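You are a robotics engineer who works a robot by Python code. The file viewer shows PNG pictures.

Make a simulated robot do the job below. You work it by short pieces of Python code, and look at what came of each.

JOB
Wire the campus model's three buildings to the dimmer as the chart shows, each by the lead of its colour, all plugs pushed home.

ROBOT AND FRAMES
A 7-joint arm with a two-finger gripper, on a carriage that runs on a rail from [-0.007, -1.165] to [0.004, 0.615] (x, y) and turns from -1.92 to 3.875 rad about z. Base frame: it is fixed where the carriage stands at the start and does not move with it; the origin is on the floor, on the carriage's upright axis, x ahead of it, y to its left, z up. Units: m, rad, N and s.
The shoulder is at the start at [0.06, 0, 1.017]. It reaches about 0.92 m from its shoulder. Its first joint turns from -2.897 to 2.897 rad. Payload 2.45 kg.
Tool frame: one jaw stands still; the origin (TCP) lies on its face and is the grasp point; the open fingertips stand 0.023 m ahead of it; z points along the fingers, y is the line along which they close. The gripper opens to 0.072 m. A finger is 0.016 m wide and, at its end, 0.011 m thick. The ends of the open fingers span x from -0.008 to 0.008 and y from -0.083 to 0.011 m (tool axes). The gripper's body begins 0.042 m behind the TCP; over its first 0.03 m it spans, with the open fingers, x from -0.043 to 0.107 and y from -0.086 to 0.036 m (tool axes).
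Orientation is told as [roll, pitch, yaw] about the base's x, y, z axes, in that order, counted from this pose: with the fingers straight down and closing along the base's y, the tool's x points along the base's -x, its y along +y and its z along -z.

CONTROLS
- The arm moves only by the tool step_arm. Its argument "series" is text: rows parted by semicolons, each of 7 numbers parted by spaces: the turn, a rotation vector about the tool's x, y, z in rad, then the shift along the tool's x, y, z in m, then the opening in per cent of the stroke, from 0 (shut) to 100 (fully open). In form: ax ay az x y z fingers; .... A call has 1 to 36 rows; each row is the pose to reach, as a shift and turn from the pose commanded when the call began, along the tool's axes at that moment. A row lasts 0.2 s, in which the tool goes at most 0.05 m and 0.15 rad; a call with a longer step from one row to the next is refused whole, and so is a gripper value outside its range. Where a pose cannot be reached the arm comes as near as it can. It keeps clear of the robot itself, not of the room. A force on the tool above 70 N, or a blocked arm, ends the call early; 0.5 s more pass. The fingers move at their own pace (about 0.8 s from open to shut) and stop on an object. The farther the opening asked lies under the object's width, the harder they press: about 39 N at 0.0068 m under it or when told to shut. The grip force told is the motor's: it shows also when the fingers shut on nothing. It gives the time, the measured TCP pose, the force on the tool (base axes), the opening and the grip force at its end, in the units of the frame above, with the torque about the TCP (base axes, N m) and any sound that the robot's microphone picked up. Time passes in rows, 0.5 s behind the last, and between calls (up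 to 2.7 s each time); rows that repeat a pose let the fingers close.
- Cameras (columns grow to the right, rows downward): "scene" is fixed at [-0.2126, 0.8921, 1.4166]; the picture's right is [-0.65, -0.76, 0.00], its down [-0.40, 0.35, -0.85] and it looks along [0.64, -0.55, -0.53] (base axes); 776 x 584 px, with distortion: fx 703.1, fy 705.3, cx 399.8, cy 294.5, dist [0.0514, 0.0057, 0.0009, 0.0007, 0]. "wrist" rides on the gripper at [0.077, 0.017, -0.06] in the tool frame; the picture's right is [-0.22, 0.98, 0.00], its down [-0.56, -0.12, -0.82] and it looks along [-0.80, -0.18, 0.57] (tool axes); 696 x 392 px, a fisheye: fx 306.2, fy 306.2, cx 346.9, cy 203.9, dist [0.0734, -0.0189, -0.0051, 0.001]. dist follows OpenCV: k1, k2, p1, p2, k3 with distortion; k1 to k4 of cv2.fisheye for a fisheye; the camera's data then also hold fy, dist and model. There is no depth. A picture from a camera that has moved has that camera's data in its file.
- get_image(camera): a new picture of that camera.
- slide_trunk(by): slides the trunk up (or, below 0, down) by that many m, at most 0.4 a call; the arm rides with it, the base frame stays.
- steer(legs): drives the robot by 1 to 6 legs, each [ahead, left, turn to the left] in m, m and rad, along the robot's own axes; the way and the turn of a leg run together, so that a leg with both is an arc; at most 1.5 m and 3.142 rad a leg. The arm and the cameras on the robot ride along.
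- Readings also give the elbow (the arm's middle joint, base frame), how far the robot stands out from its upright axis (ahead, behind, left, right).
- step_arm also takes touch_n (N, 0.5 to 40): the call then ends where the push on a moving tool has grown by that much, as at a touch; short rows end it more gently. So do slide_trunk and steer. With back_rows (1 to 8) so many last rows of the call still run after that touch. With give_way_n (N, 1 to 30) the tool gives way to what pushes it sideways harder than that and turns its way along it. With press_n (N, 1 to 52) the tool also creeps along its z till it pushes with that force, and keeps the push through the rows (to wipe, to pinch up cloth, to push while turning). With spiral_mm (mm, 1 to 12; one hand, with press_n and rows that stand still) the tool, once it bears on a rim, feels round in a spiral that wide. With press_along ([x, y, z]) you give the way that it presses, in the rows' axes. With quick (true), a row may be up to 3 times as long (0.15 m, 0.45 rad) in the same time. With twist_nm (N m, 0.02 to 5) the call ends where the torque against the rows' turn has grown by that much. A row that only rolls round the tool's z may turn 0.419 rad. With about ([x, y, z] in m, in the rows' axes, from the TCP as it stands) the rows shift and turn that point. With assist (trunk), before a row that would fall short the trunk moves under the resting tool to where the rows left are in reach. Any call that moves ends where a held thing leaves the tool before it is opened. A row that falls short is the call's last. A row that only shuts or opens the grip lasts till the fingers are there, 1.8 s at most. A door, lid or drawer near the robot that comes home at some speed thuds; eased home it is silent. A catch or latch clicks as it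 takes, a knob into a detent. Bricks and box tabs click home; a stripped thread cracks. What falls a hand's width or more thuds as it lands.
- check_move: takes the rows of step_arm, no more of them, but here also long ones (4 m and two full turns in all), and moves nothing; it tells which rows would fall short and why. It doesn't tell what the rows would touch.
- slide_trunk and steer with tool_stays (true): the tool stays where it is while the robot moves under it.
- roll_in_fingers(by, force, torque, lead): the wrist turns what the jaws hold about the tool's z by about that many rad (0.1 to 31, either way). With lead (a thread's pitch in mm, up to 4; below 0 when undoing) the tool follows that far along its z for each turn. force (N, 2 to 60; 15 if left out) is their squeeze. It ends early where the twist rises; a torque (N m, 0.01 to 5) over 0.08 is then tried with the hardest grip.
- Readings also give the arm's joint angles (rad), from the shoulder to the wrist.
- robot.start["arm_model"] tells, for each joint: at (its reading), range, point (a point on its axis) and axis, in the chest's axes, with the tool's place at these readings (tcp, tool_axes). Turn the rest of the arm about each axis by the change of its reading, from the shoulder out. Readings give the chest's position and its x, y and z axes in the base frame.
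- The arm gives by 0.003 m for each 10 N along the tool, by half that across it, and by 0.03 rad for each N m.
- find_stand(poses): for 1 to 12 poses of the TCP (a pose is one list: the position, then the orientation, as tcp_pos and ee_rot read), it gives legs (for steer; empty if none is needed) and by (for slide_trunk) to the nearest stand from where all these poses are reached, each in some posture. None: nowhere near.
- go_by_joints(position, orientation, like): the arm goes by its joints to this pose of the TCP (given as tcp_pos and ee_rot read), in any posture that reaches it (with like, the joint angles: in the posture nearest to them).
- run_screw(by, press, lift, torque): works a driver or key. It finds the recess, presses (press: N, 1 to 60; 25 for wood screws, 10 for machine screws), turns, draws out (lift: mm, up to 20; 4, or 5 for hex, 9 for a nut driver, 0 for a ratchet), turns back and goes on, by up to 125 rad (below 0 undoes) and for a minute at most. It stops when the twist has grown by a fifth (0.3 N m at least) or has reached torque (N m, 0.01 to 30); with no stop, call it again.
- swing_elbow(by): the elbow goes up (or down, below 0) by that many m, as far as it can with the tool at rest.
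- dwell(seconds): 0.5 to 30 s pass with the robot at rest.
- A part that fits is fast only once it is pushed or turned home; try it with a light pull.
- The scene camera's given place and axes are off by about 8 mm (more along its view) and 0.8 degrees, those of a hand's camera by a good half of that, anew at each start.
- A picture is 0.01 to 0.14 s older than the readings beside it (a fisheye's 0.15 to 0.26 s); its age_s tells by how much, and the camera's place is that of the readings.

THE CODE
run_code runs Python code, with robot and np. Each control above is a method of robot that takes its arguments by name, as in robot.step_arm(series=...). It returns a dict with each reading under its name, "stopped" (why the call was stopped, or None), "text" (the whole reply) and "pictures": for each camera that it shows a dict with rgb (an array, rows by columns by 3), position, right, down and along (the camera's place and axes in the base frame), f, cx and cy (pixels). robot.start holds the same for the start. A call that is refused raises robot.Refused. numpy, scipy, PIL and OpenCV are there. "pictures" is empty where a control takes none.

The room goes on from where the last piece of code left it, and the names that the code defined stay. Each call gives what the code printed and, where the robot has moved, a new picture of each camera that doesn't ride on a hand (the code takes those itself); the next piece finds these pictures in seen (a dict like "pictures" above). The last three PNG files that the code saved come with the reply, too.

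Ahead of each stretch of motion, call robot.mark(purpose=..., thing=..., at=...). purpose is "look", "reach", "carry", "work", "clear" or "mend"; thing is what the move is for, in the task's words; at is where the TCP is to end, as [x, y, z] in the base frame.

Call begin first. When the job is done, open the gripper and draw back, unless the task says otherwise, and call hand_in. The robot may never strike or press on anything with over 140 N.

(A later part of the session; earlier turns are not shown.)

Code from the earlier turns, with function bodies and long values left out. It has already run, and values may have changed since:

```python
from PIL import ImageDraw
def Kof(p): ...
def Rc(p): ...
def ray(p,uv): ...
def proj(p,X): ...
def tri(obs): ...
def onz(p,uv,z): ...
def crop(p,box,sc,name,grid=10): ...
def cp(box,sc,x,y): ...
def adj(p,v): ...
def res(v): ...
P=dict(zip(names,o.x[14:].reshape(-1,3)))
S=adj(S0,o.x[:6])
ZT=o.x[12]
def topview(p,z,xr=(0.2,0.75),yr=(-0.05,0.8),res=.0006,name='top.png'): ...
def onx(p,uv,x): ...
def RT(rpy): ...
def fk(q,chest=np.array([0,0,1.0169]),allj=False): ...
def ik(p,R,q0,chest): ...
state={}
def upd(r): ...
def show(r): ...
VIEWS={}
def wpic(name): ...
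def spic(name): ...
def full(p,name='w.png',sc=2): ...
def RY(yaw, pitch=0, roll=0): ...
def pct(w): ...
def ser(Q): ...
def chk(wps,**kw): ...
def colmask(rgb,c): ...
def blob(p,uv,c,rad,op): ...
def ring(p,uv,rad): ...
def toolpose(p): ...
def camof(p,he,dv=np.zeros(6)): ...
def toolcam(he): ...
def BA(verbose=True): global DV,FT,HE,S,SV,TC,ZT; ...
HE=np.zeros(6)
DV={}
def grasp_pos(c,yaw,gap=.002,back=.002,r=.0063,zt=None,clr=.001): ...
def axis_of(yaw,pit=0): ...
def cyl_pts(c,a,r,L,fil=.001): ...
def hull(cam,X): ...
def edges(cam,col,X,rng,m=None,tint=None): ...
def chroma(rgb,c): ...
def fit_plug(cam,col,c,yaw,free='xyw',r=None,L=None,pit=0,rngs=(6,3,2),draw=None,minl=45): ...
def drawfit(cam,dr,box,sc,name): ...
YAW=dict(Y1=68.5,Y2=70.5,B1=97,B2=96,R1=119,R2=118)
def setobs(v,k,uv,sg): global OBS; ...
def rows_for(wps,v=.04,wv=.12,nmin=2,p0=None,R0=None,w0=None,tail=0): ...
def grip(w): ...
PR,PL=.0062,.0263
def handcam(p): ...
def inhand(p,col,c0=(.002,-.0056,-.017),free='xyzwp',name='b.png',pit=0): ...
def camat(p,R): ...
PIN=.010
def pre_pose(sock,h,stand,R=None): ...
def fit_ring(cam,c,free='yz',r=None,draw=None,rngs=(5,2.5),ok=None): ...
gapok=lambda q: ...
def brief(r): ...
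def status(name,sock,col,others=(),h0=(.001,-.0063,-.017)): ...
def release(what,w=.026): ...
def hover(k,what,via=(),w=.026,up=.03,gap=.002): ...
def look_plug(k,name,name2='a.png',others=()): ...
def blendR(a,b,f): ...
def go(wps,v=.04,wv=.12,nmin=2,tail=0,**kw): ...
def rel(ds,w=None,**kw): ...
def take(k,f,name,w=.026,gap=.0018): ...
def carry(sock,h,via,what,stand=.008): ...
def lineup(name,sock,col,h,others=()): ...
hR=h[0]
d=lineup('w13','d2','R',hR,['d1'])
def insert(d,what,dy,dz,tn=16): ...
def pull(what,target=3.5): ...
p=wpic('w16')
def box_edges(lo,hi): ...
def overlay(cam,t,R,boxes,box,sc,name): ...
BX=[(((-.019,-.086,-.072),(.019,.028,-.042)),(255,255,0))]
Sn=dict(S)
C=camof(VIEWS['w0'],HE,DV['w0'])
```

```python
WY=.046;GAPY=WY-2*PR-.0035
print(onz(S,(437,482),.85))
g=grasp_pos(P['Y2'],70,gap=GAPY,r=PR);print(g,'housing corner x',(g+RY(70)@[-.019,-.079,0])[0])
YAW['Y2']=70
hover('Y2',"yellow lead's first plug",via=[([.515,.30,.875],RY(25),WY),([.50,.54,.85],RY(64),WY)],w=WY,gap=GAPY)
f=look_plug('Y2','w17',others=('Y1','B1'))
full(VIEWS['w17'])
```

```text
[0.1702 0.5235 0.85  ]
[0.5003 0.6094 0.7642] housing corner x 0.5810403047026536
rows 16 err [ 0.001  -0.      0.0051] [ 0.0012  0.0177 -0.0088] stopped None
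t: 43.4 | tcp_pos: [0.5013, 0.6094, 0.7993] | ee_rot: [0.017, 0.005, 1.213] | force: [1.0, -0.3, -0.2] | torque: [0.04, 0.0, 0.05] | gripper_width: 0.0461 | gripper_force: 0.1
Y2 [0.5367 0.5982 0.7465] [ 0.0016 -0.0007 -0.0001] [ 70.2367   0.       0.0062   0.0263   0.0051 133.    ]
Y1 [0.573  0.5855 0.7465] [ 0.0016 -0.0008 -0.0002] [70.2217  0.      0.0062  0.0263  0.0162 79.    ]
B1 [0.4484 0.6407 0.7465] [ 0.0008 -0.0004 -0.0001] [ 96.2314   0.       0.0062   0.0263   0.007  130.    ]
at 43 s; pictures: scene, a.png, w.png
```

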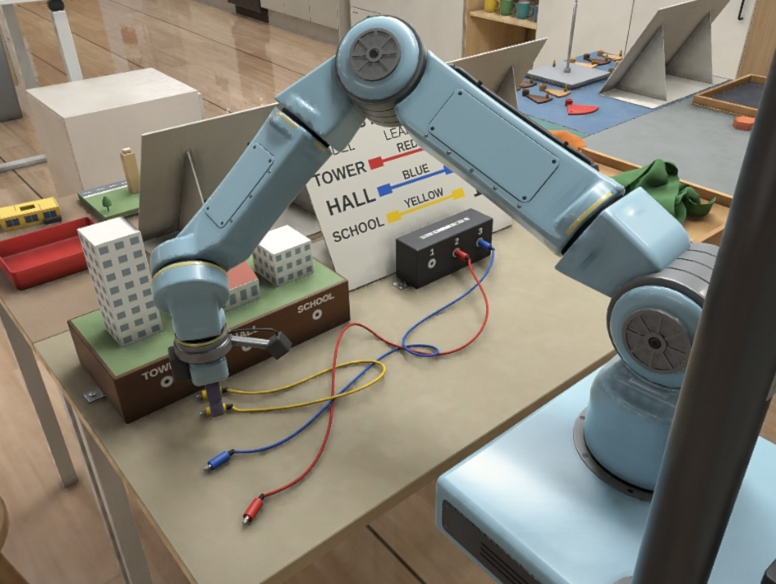

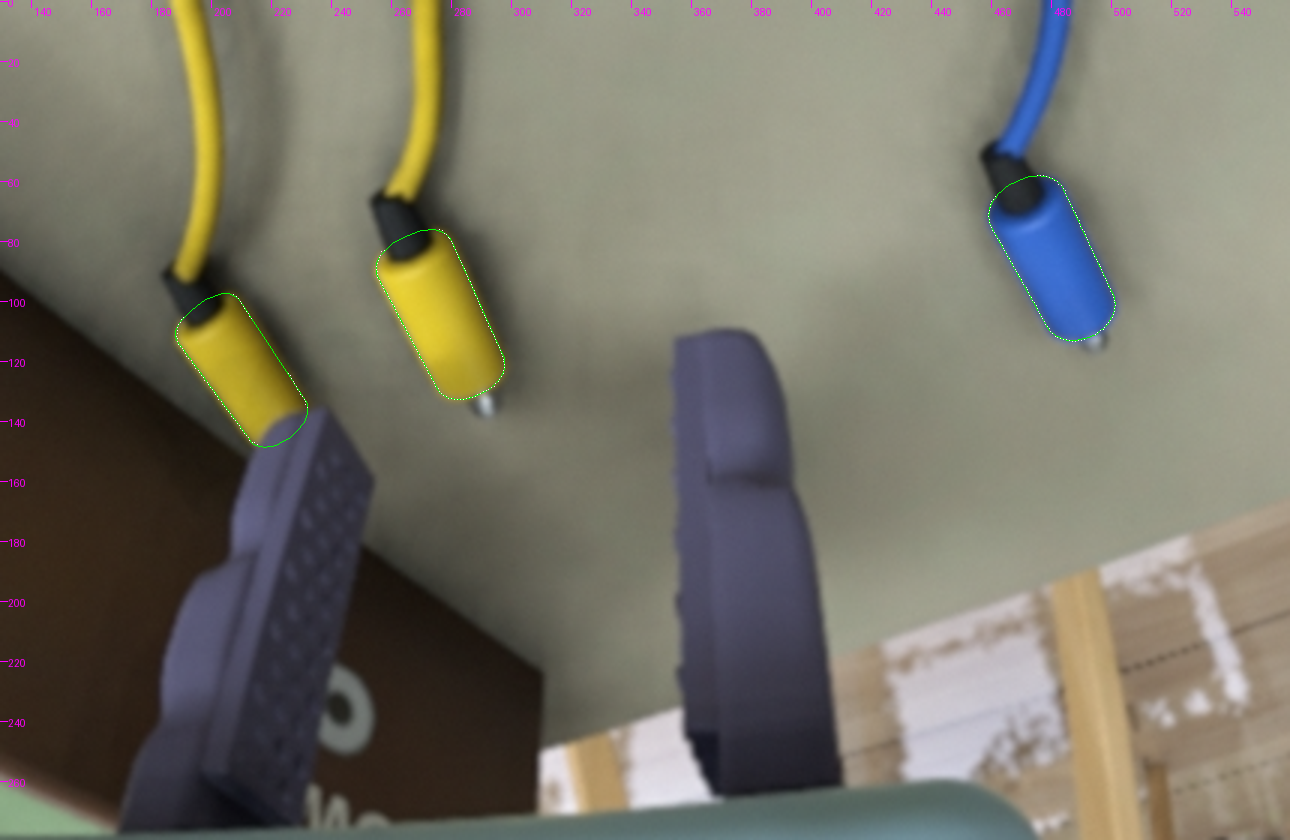

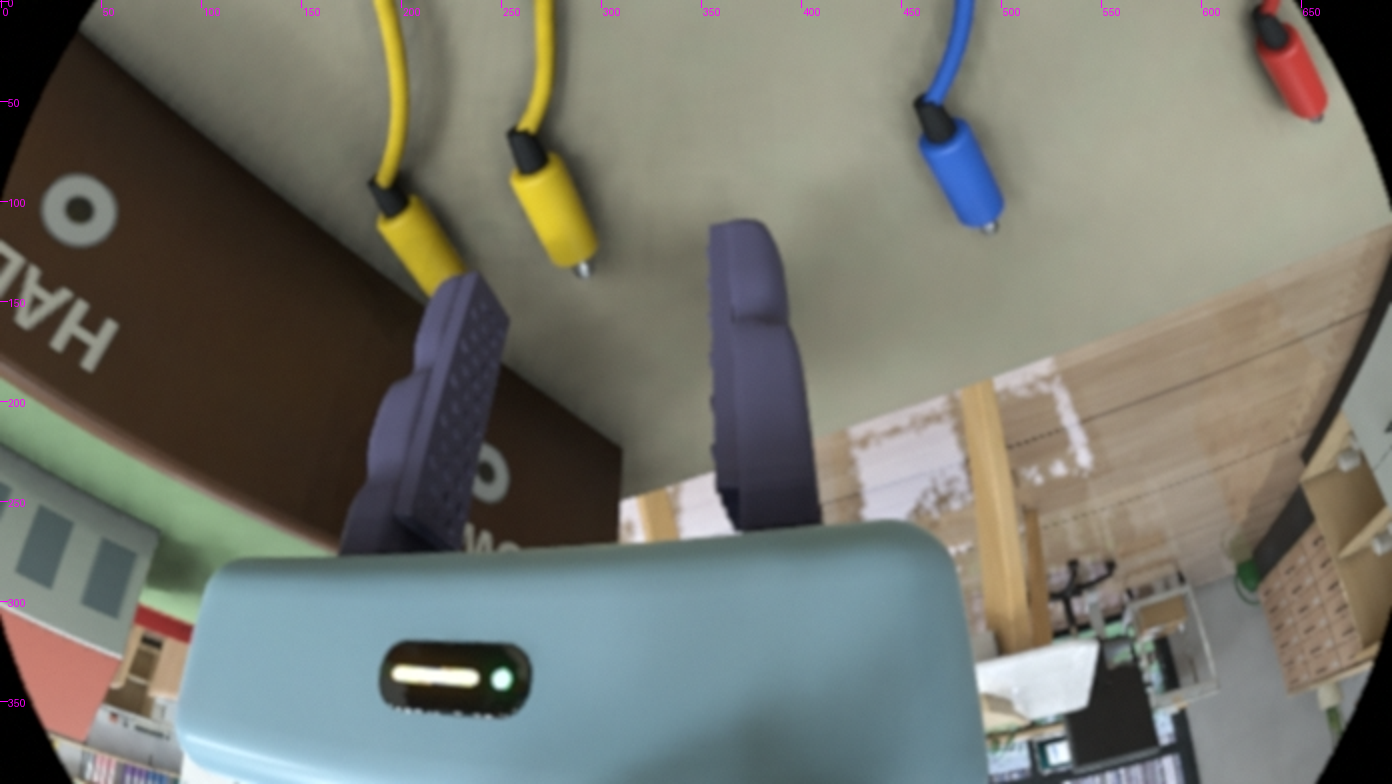

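```python
state['Rc']=blendR(state['R'],state['Rc'],.2)
C=camof(VIEWS['w17'],HE)
q=fit_ring(C,P['hall'],'yz');print(q[0]-P['hall'],q[1:]);setobs('w17','hall',proj(C,q[0]),.3)
for k in('Y1','Y2','B1'):
    q=fit_plug(C,k[0],P[k],YAW[k],'xywrl');setobs('w17',k,proj(C,q[0]),.4)
setobs('w17','mcorner',cp((130,0),3,545,675),.8)
BA(False);print(P['mcorner'],P['mcorner_top'])
C=camof(VIEWS['w17'],HE,DV['w17'])
g=grasp_pos(P['Y2'],70.2,gap=GAPY+.0005,r=PR,clr=.001);print(g,'housing corner x',(g+RY(70)@[-.019,-.079,0])[0],DV['w17'])
r=go([(g,RY(70.2),WY)],v=.012,touch_n=4);brief(r)
if r['stopped'] is None:
    r=upd(robot.step_arm(series='; '.join('0 0 0 0 0 0 %.1f'%pct(w_) for w_ in(.037,.028,.019,.008,0,0))));state['w']=0;brief(r)
p=wpic('w18');C=camof(p,HE);zz=ZT+.0063-C['t'][2];print(zz);h=inhand(p,'Y',c0=(.001,-.0063,zz),free='xywrl');full(p)
```

```text
[0.     0.0002 0.001 ] (np.float64(0.009055962291502353), np.float64(0.5708800514199897), 78)
cost 31.906129649275904 HE [ 0.0004 -0.0041 -0.0062 -0.     -0.0066 -0.0033] sd [0.0004 0.0004 0.0007 0.0013 0.0015 0.0014] SV [ 0.0174 -0.0114 -0.0099  0.0123  0.0028  0.0044] ZT 0.7400920074780011 0.0008618413539460836 FT [-0.0003 -0.0007  0.0001]
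B1 [0.4479 0.6411 0.7465] [0.0005 0.0005 0.0009]
B2 [0.4088 0.637  0.7466] [0.0005 0.0005 0.0009]
R1 [0.3512 0.6481 0.7464] [0.0004 0.0005 0.0008]
R2 [0.3167 0.6284 0.7465] [0.0004 0.0004 0.0008]
Y1 [0.5724 0.5857 0.7464] [0.0009 0.0006 0.001 ]
Y2 [0.5364 0.5988 0.746 ] [0.0008 0.0005 0.0009]
d1 [0.5912 0.1414 0.7809] [0.0008 0.0005 0.001 ]
d2 [0.5909 0.0812 0.7809] [0.0009 0.0004 0.001 ]
d3 [0.5906 0.0209 0.7809] [0.001  0.0005 0.001 ]
hall [0.5931 0.5119 0.7814] [0.0009 0.0005 0.0009]
school [0.5922 0.3869 0.7814] [0.0011 0.0007 0.0009]
tower [0.594  0.6369 0.7815] [0.0009 0.0006 0.0009]
[0.5951 0.6997 0.742 ] [0.595  0.6994 0.8183]
[0.5011 0.6094 0.7641] housing corner x 0.5817990852244087 [-0.0005  0.0003 -0.0001  0.0005  0.0003 -0.0007]
rows 4 err [ 0.0015  0.0007 -0.0008] [ 0.0017  0.0047 -0.0022] stopped stopped in row 4: the force on the tool changed by as much as was asked; the commanded pose now lies on the row's line, as far along as the tool got
t: 45.8 | tcp_pos: [0.5026, 0.6101, 0.7633] | ee_rot: [0.005, 0.0, 1.223] | force: [-0.3, 0.0, 0.6] | torque: [-0.03, -0.03, 0.01] | gripper_width: 0.0461 | gripper_force: 0.2 | stopped in row 4: the force on the tool changed by as much as was asked; the commanded pose now lies on the row's line, as far along as the tool got
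-0.01714604000629749
inhand xywrl [ 0.001  -0.0058 -0.0171] [-0.8896  0.      0.0067  0.0263  0.      1.    ]
at 46 s; pictures: scene, b.png, w.png
```

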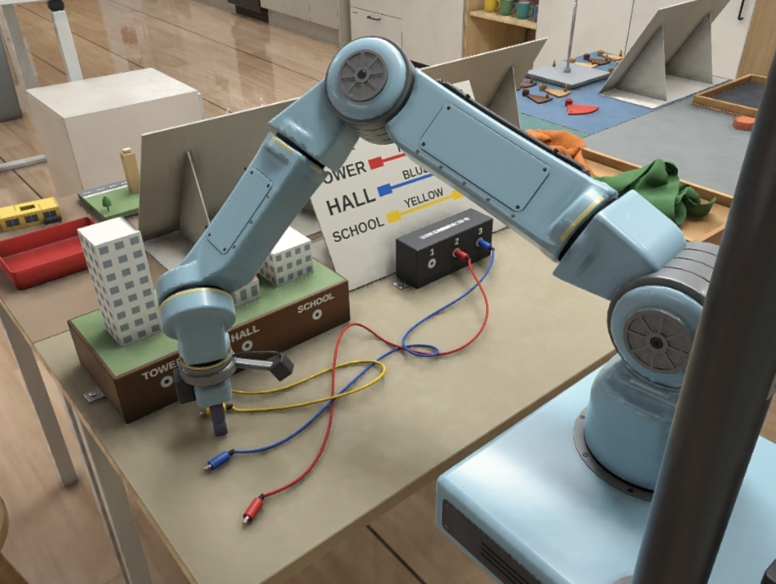

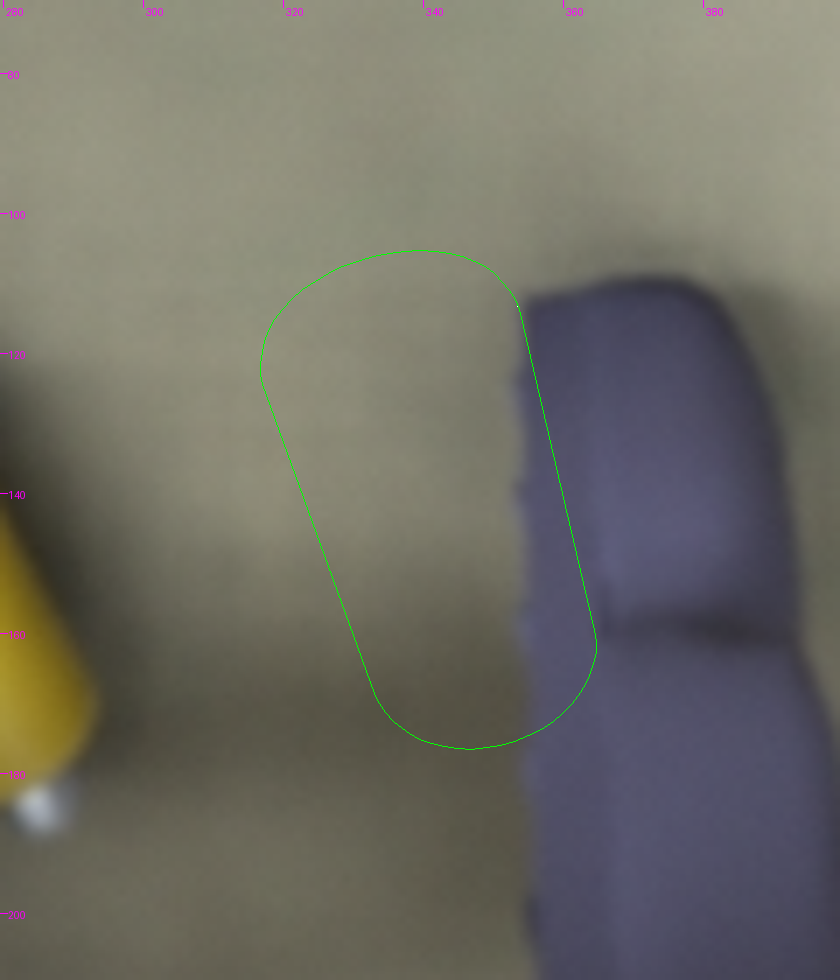

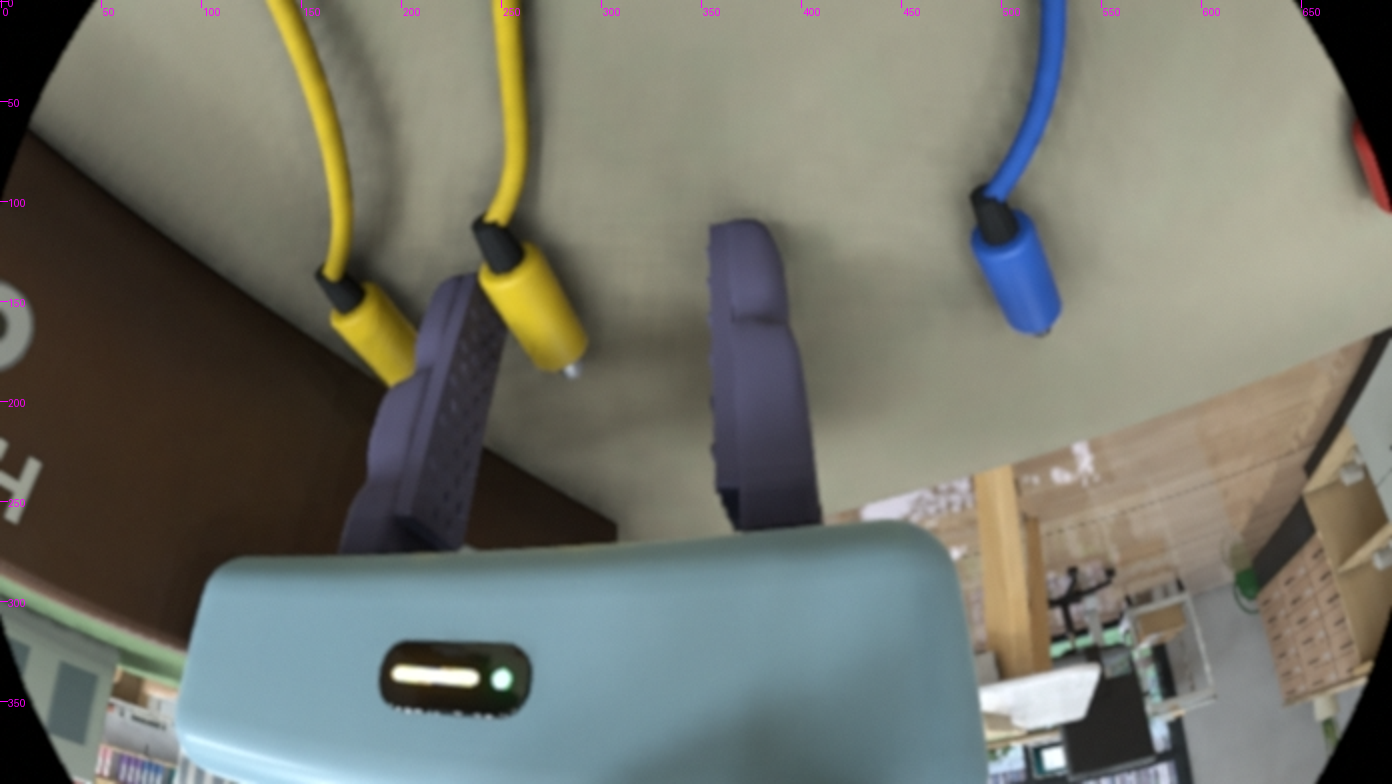

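```python
ZT_touch=.7403
def sweep(ws,up=.0008):
    d=state['Rc'].T@[0,0,up]
    r=upd(robot.step_arm(series=ser([np.r_[0,0,0,d,pct(w_)] for w_ in ws])));state['w']=0;brief(r);return r
sweep((.037,.028,.019,.008,0,0))
p=wpic('w18');C=camof(p,HE);zz=ZT_touch+.0062-C['t'][2];print(zz);h=inhand(p,'Y',c0=(.001,-.0063,zz),free='xywrl');full(p)
```

```text
t: 48.2 | tcp_pos: [0.5019, 0.6102, 0.7643] | ee_rot: [0.005, 0.0, 1.223] | force: [0.4, 0.0, 0.2] | mean force: [-0.09, 0.04, -0.13] | torque: [0.0, -0.01, -0.01] | gripper_width: 0.0116 | gripper_force: 38.5
-0.017639160821660615
inhand xywrl [ 0.     -0.0059 -0.0176] [ 0.8887  0.      0.0064  0.0252  0.0426 93.    ]
at 48 s; pictures: scene, b.png, w.png
```

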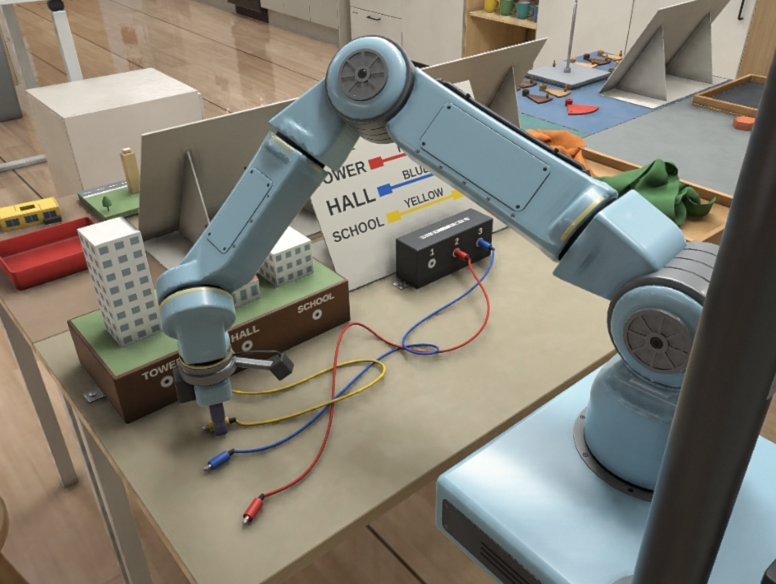

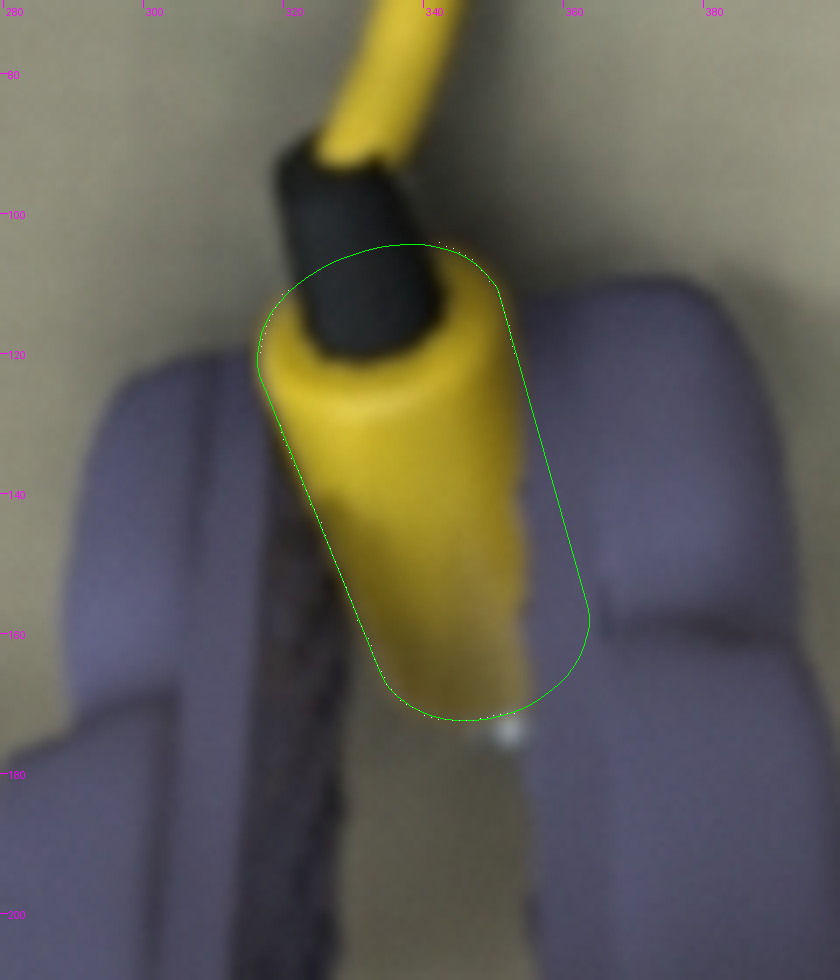

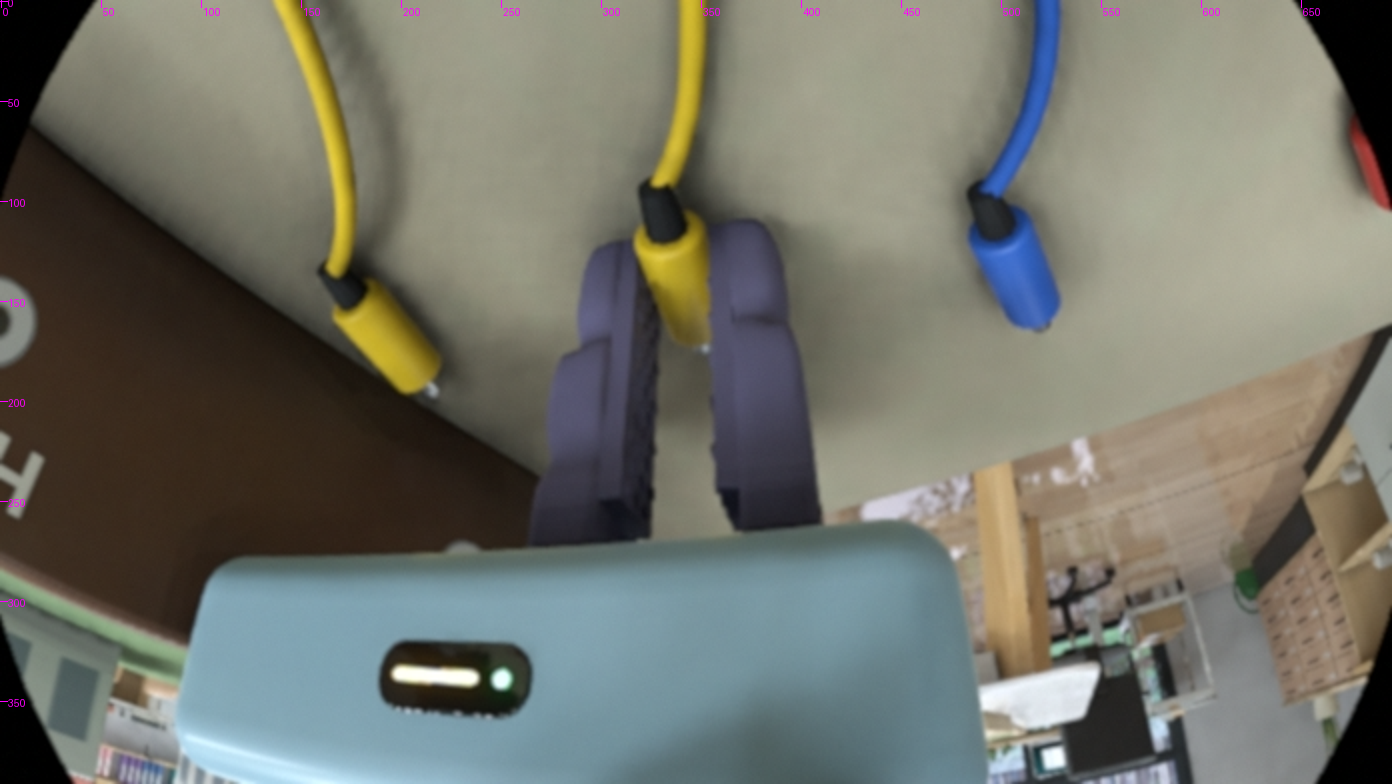

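```python
hY=h[0]
spic('s18');Sn=dict(S);Sn['rgb']=VIEWS['s16']['rgb']
topview(Sn,ZT+.003,xr=(.2,.66),yr=(-.05,.75))
poly=[(226.5,388.5),(250,391),(280,387),(310,377),(336,367),(366,360.5),(380,363),(384,369),(376,380),(355,391),(333,397),(300,404),(265,409),(240,410),(232,405.5)]
Q=np.array([onz(S,q,ZT+.004) for q in poly]);print(Q[[0,4,-1]],np.linalg.norm(np.diff(Q,axis=0),axis=1).sum())
p_=state['p']
wp=[(p_+[-.005,-.01,.045],RY(66),0),([.46,.43,.845],RY(35),0),([.40,.22,.83],RY(5),0),([.36,.04,.81],RY(-5),0)]
chk(wp)
```

```text
[[0.5679 0.5648 0.7441]
 [0.5036 0.4166 0.7441]
 [0.5301 0.5769 0.7441]] 0.4986646471634456
every row is in reach
at 48 s; pictures: scene, top.png
```

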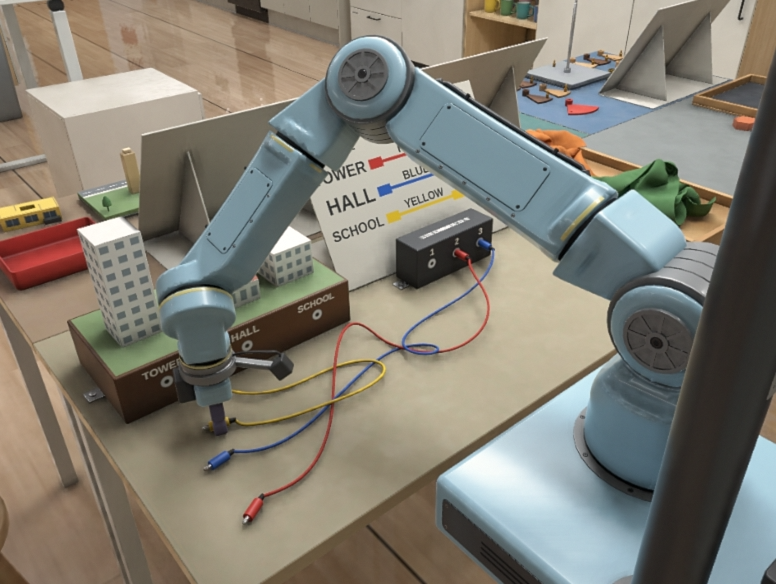

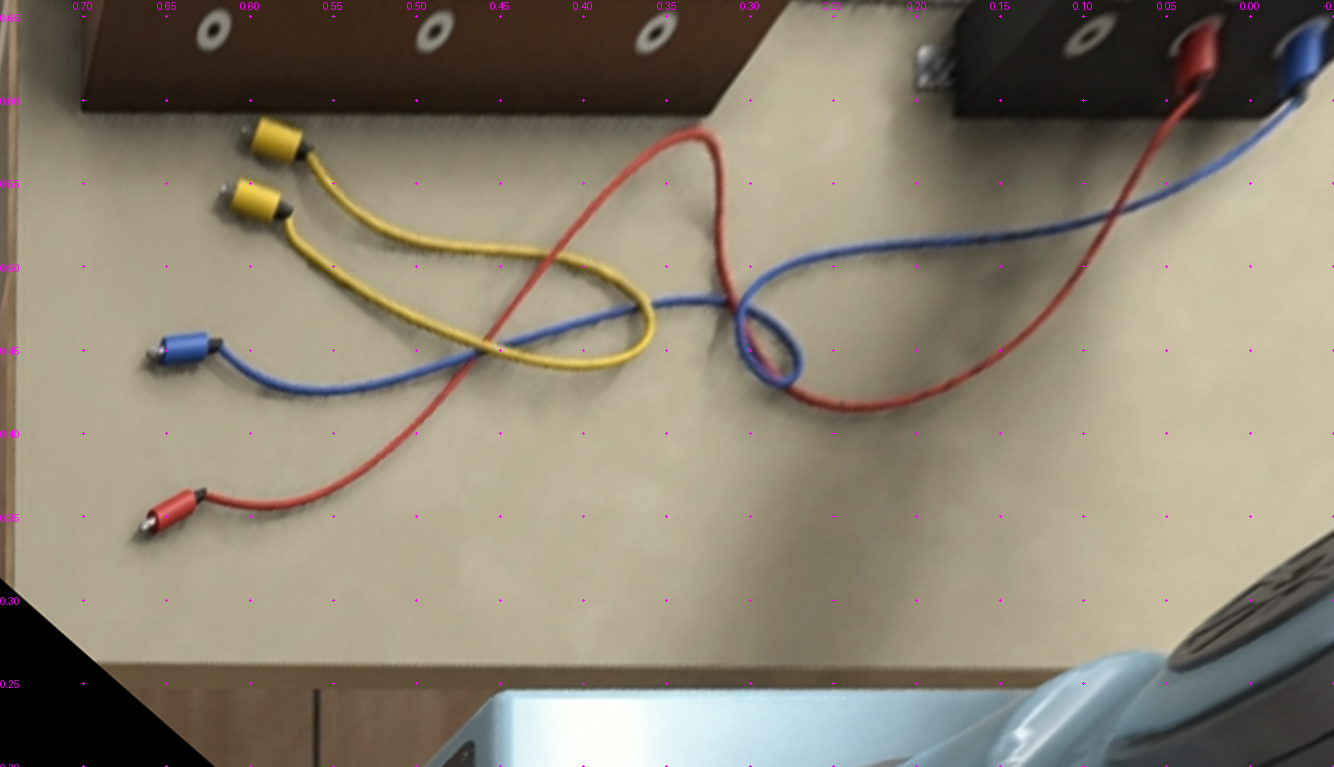

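```python
robot.mark(purpose='carry',thing="yellow plug to dimmer socket 1, on an arc that draws its other plug clear of the model",at=[.56,.147,.799])
r=go(wp,v=.032);brief(r)
p=spic('s19');Sn=dict(S);Sn['rgb']=p['rgb'];topview(Sn,ZT+.005,xr=(.2,.66),yr=(-.05,.75))
```

```text
rows 22 err [ 0.0018 -0.0005 -0.0011] [ 0.0026 -0.0052  0.0073] stopped None
t: 52.9 | tcp_pos: [0.3618, 0.0395, 0.8089] | ee_rot: [0.003, -0.005, -0.08] | force: [0.2, 0.1, 0.2] | torque: [0.01, -0.01, 0.03] | gripper_width: 0.0116 | gripper_force: 38.9
at 53 s; pictures: scene, top.png
```

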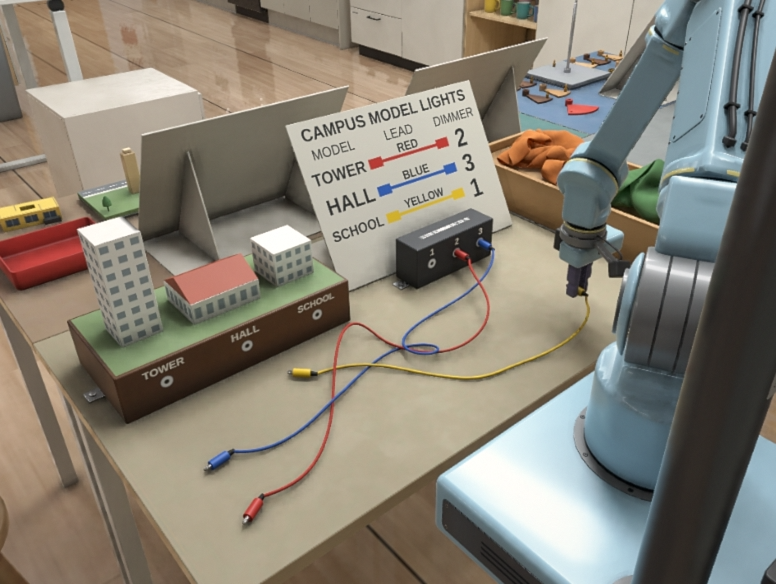

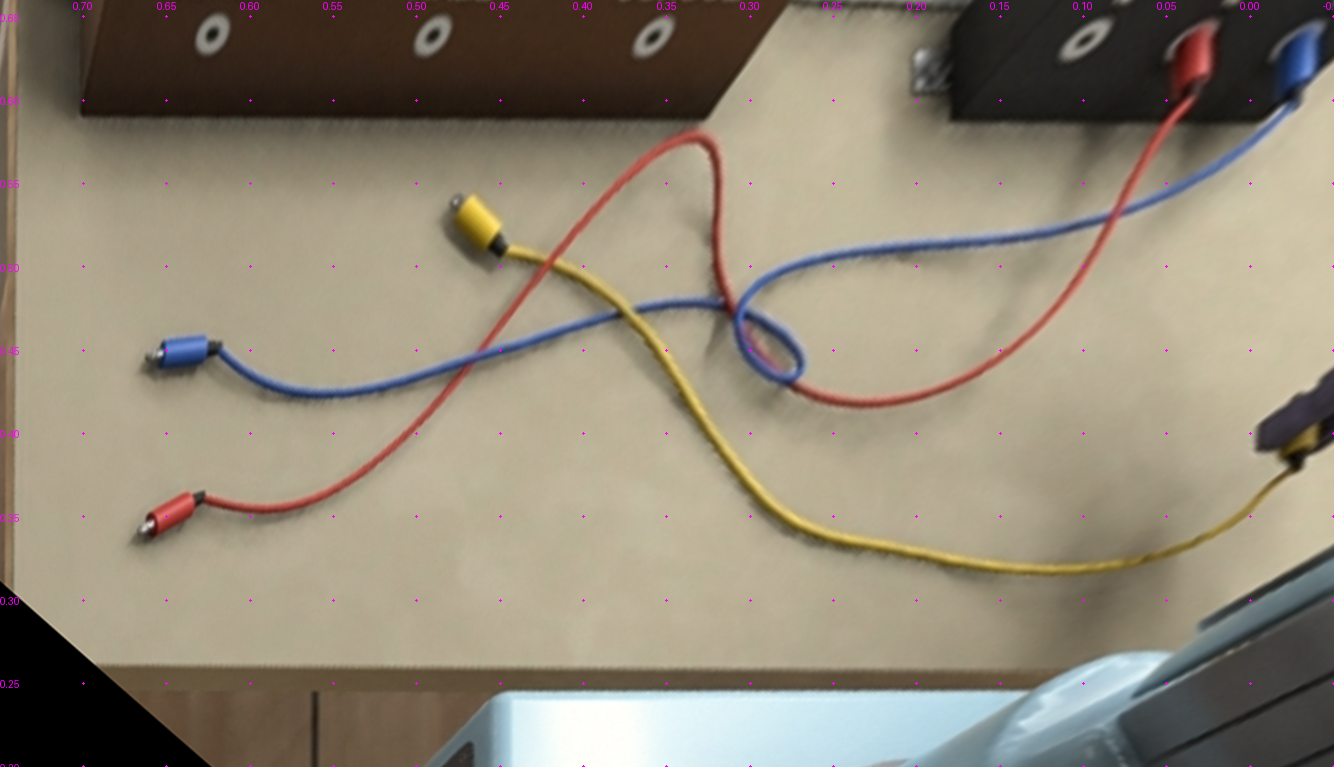

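```python
PL0=PL;PL=.0254;PR=.0064
carry('d1',hY,[([.45,.128,.825],RY(0),0)],'yellow plug to dimmer socket 1')
d=lineup('w20','d1','Y',hY,[])
```

```text
rows 10 err [-0.0021  0.0008 -0.0001] [-0.001 -0.005 -0.002] stopped None
t: 55.1 | tcp_pos: [0.5583, 0.1481, 0.799] | ee_rot: [-0.001, -0.005, -0.002] | force: [1.1, -0.8, 0.2] | torque: [0.02, 0.01, -0.04] | gripper_width: 0.0116 | gripper_force: 38.7
d1 [0.     0.0005 0.0009] (np.float64(0.009055962291502353), np.float64(0.1361139542968222), 35)
inhand [ 0.0004 -0.0059 -0.0176] [  0.6712   0.       0.0064   0.0257   0.246  112.    ]
socket - tip [ 0.0094 -0.0008  0.0007]
at 55 s; pictures: scene, a.png
```

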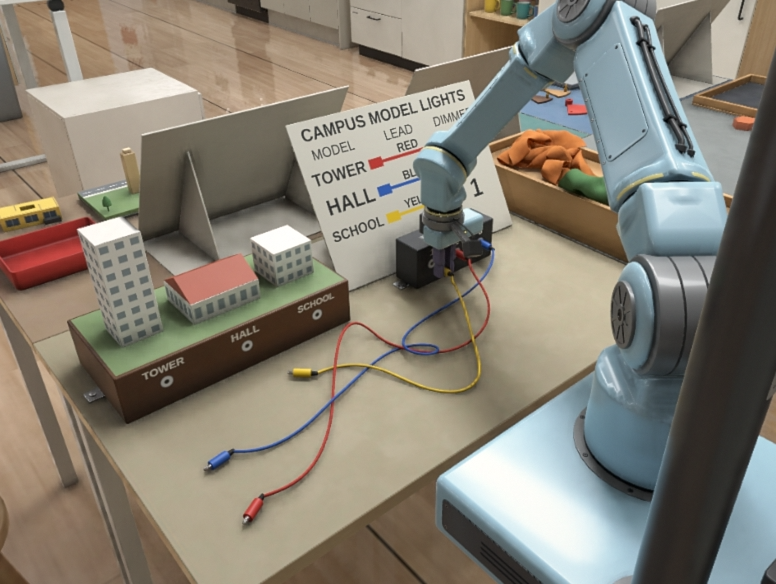

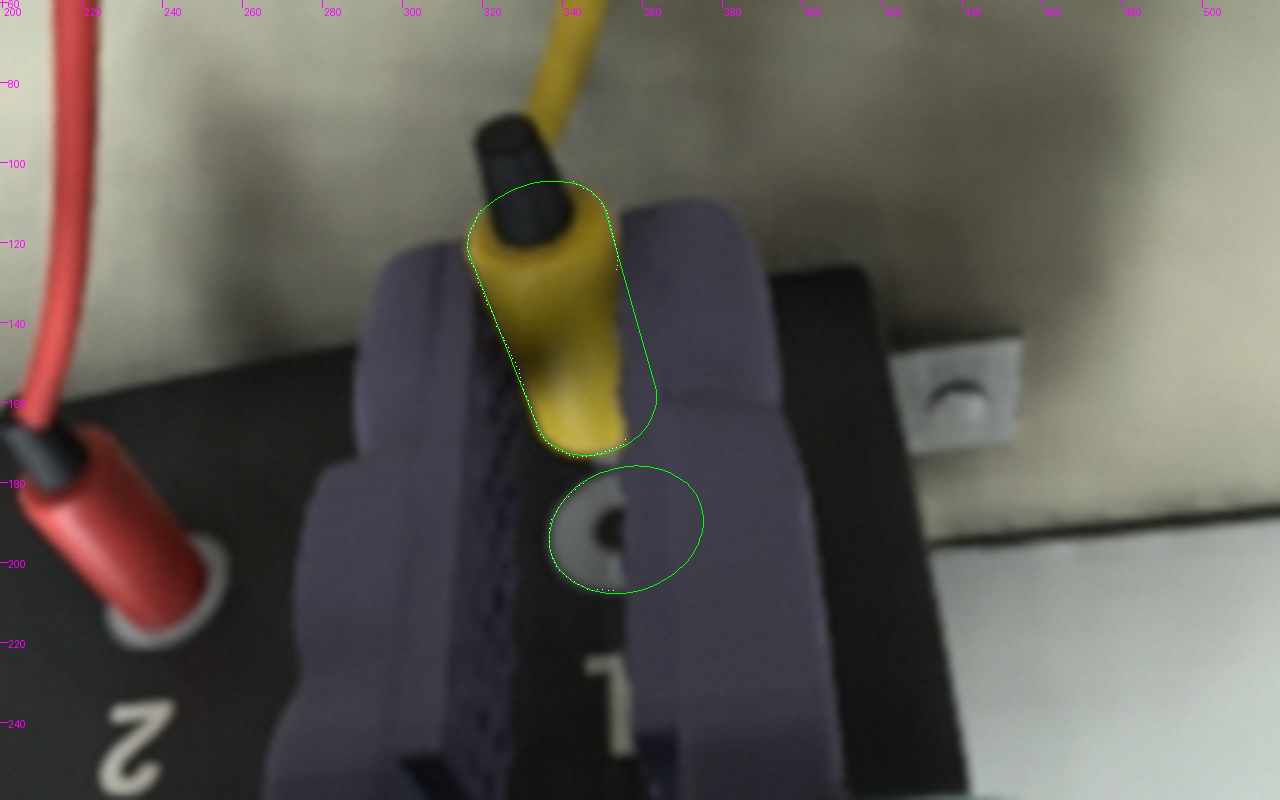

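```python
def insert(d,what,dy,dz,tn=22):
    D=d[0]+PIN+.0005+.0044
    robot.mark(purpose='work',thing=what,at=(state['p']+[d[0]+PIN+.0005,dy,dz]).tolist())
    xs=[.002,.0045]+list(np.linspace(.0045,D,int(np.ceil((D-.0045)/.0026))+1)[1:]);p_=state['p'].copy()
    r=rel([[x,dy*(1 if i else .7),dz*(1 if i else .7)] for i,x in enumerate(xs)],touch_n=tn);brief(r);print('went',state['p']-p_);return r
r=insert(d,'push yellow plug home in dimmer socket 1',-.0007,.0011)
p=wpic('w21');crop(p,(200,60,480,240),5,'a.png',20)
```

```text
t: 57.4 | tcp_pos: [0.5777, 0.1472, 0.801] | ee_rot: [0.0, 0.009, -0.011] | force: [-18.4, 0.5, 1.3] | torque: [-0.03, 0.24, -0.09] | gripper_width: 0.0116 | gripper_force: 39.0 | heard: snap
went [ 0.0194 -0.0009  0.002 ]
at 57 s; pictures: scene, a.png
```

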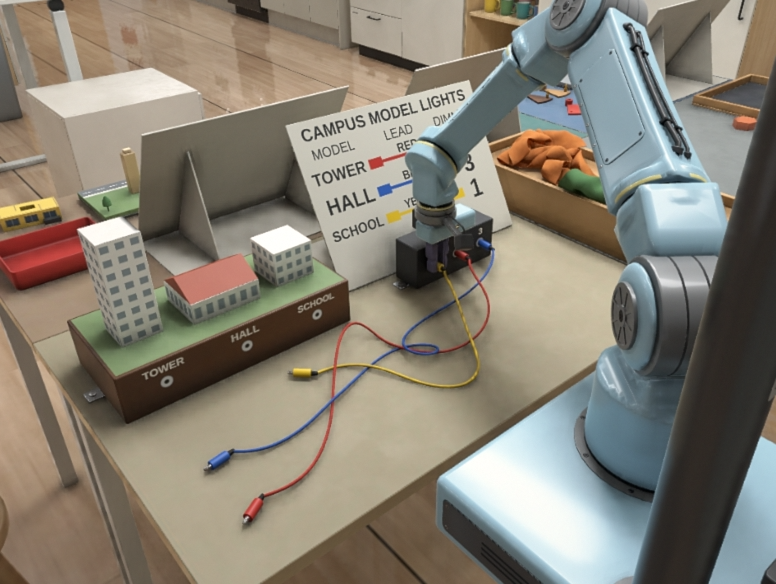

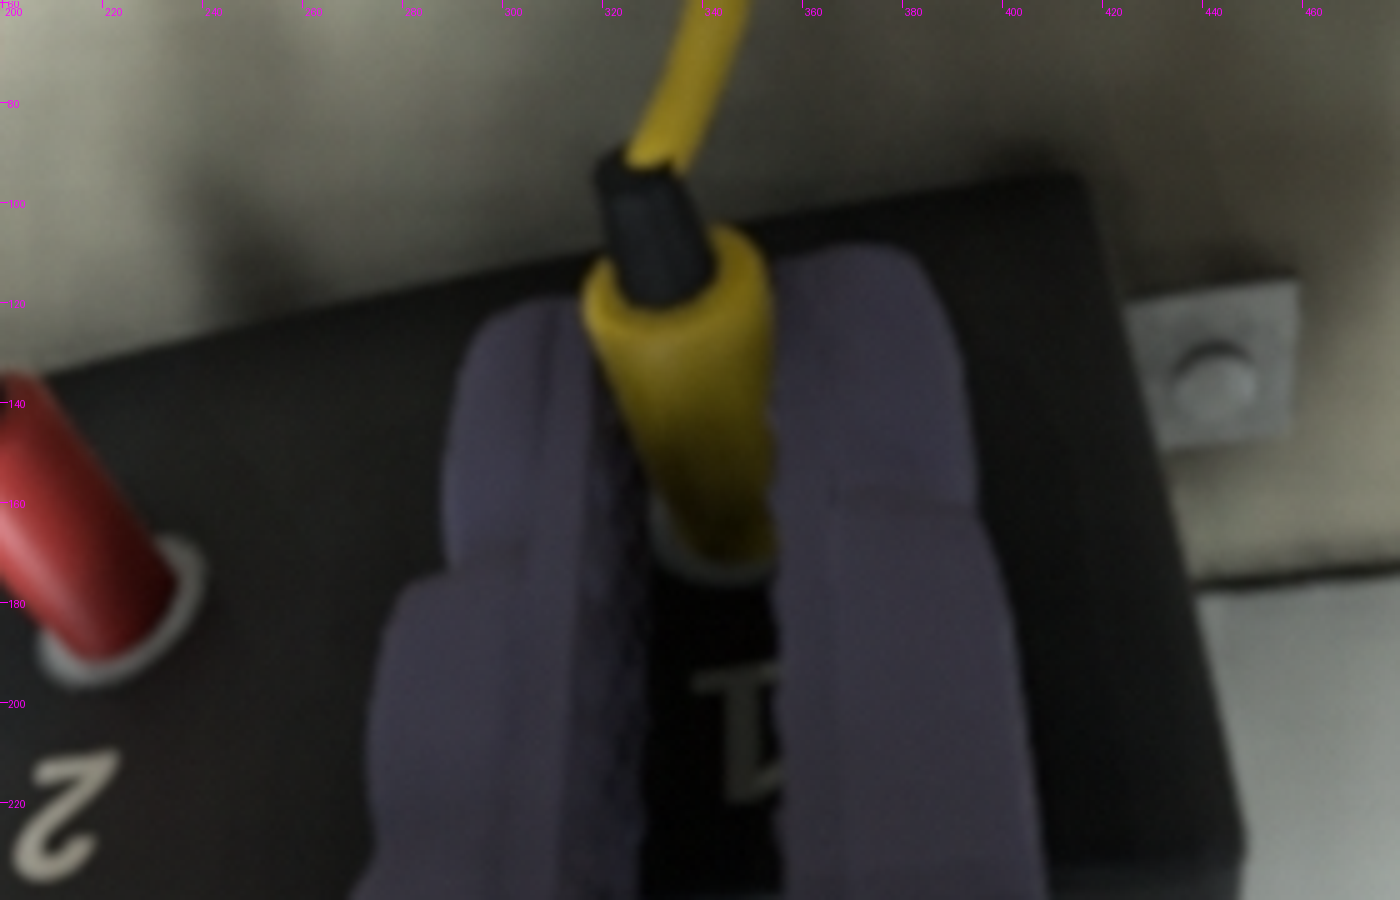

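```python
def pull(what,target=3.5):
    f=state['r']['force'][0];b=(target-f)/3450
    robot.mark(purpose='work',thing='light pull on '+what,at=(state['p']-[.0003,0,0]).tolist());x0=state['p'][0]
    r=rel([[-b*.6,0,0]]+[[-b,0,0]]*2);brief(r);mv=state['p'][0]-x0;print('moved',mv);return r,(r['force'][0]>1.5 and mv>-.0012)
r,ok=pull('yellow plug in socket 1');print(ok)
if ok:
    release('yellow plug in dimmer socket 1')
    p=wpic('w22');crop(p,(130,0,460,200),4,'a.png',20)
p=spic('s22');Sn=dict(S);Sn['rgb']=p['rgb'];topview(Sn,ZT+.005,xr=(.2,.66),yr=(-.05,.75))
```

```text
t: 58.1 | tcp_pos: [0.5774, 0.1471, 0.8007] | ee_rot: [-0.002, -0.004, -0.004] | force: [-0.8, -1.0, -0.2] | torque: [-0.03, 0.0, -0.04] | gripper_width: 0.0116 | gripper_force: 38.7
moved -0.00029999999999996696
False
at 58 s; pictures: scene, top.png
```

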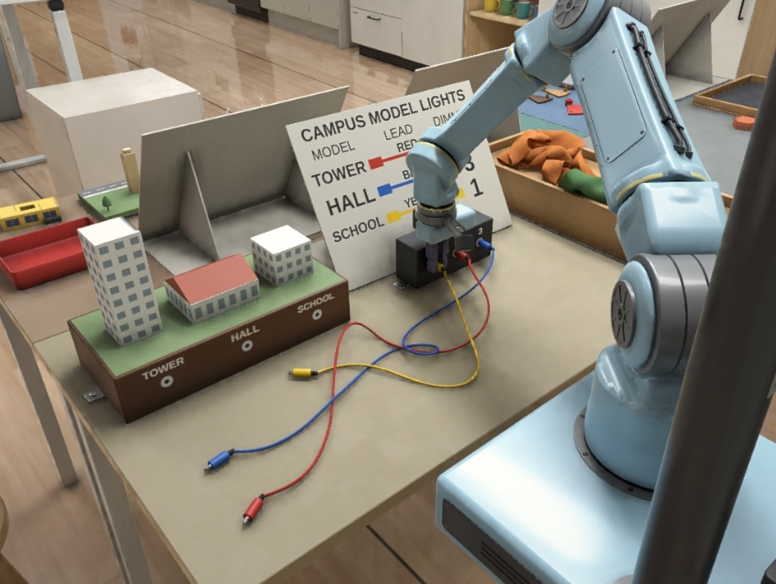

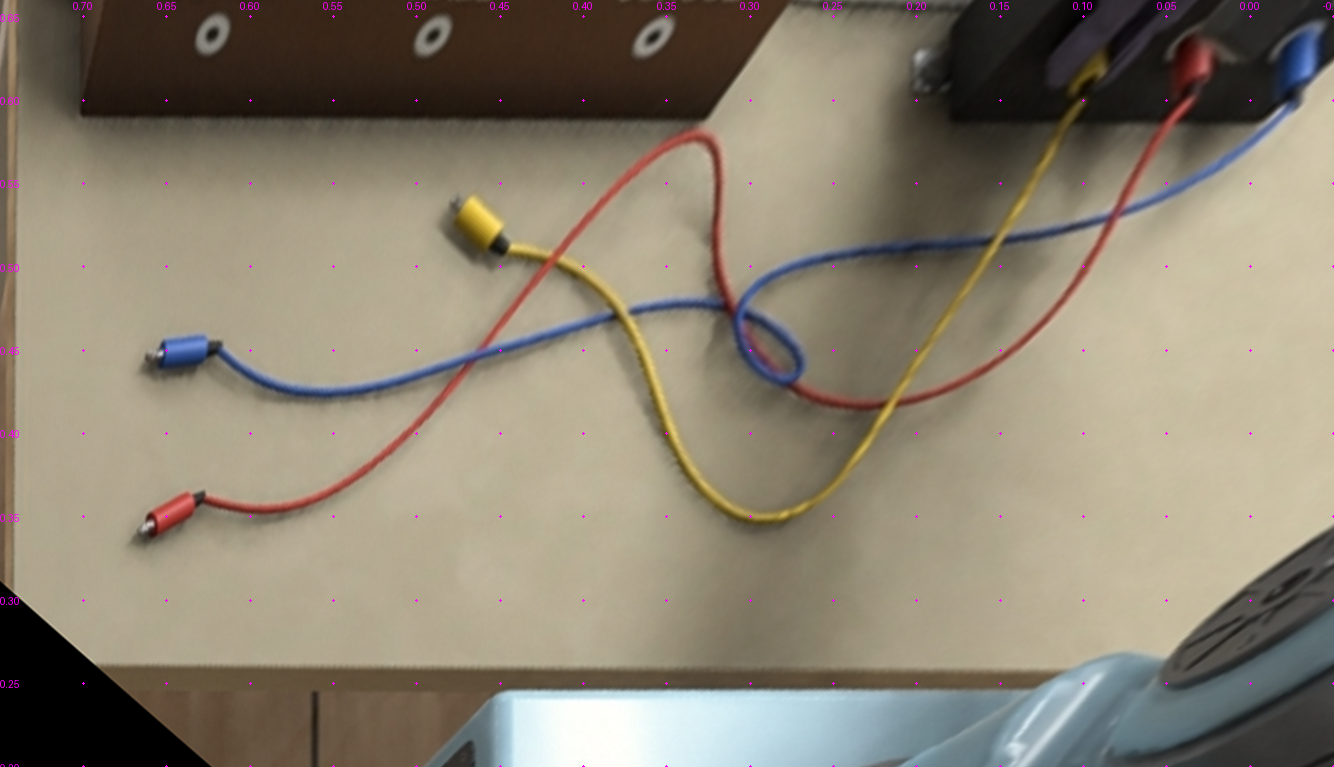

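```python
def pull(what,target=3.8):
    f=state['r']['force'][0];b=(target-f)/2950
    robot.mark(purpose='work',thing='light pull on '+what,at=(state['p']-[.0003,0,0]).tolist());x0=state['p'][0]
    r=rel(([[-b*.6,0,0]] if b>.003 else [])+[[-b,0,0]]*2);brief(r);mv=state['p'][0]-x0;print('moved',mv);return r,(r['force'][0]>1.8 and mv>-.0012)
r,ok=pull('yellow plug in socket 1');print(ok)
if ok:
    release('yellow plug in dimmer socket 1')
    p=wpic('w22');crop(p,(130,0,460,200),4,'a.png',20)
p=spic('s22');Sn=dict(S);Sn['rgb']=p['rgb'];dr=[]
f=fit_plug(Sn,'Y',np.array([.526,.464,ZT+.0064]),45,'xyw',draw=dr,rngs=(5,3,2));print(f)
drawfit(Sn,dr,(260,310,400,420),9,'b.png')
```

```text
t: 58.6 | tcp_pos: [0.5774, 0.1471, 0.8007] | ee_rot: [0.0, -0.007, -0.001] | force: [4.7, 0.3, -3.7] | torque: [-0.01, -0.02, 0.0] | gripper_width: 0.0116 | gripper_force: 38.9
moved 0.0
True
t: 60.5 | tcp_pos: [0.5626, 0.1512, 0.8567] | ee_rot: [0.0, -0.008, -0.003] | force: [-1.1, -0.2, -0.1] | torque: [-0.03, 0.04, -0.03] | gripper_width: 0.0256 | gripper_force: 0.0
(array([0.5253, 0.4636, 0.7465]), np.float64(56.23513301789719), np.float64(0.0), np.float64(0.0064), np.float64(0.0254), np.float64(0.3453571247732725), 46)
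at 60 s; pictures: scene, a.png, b.png
```

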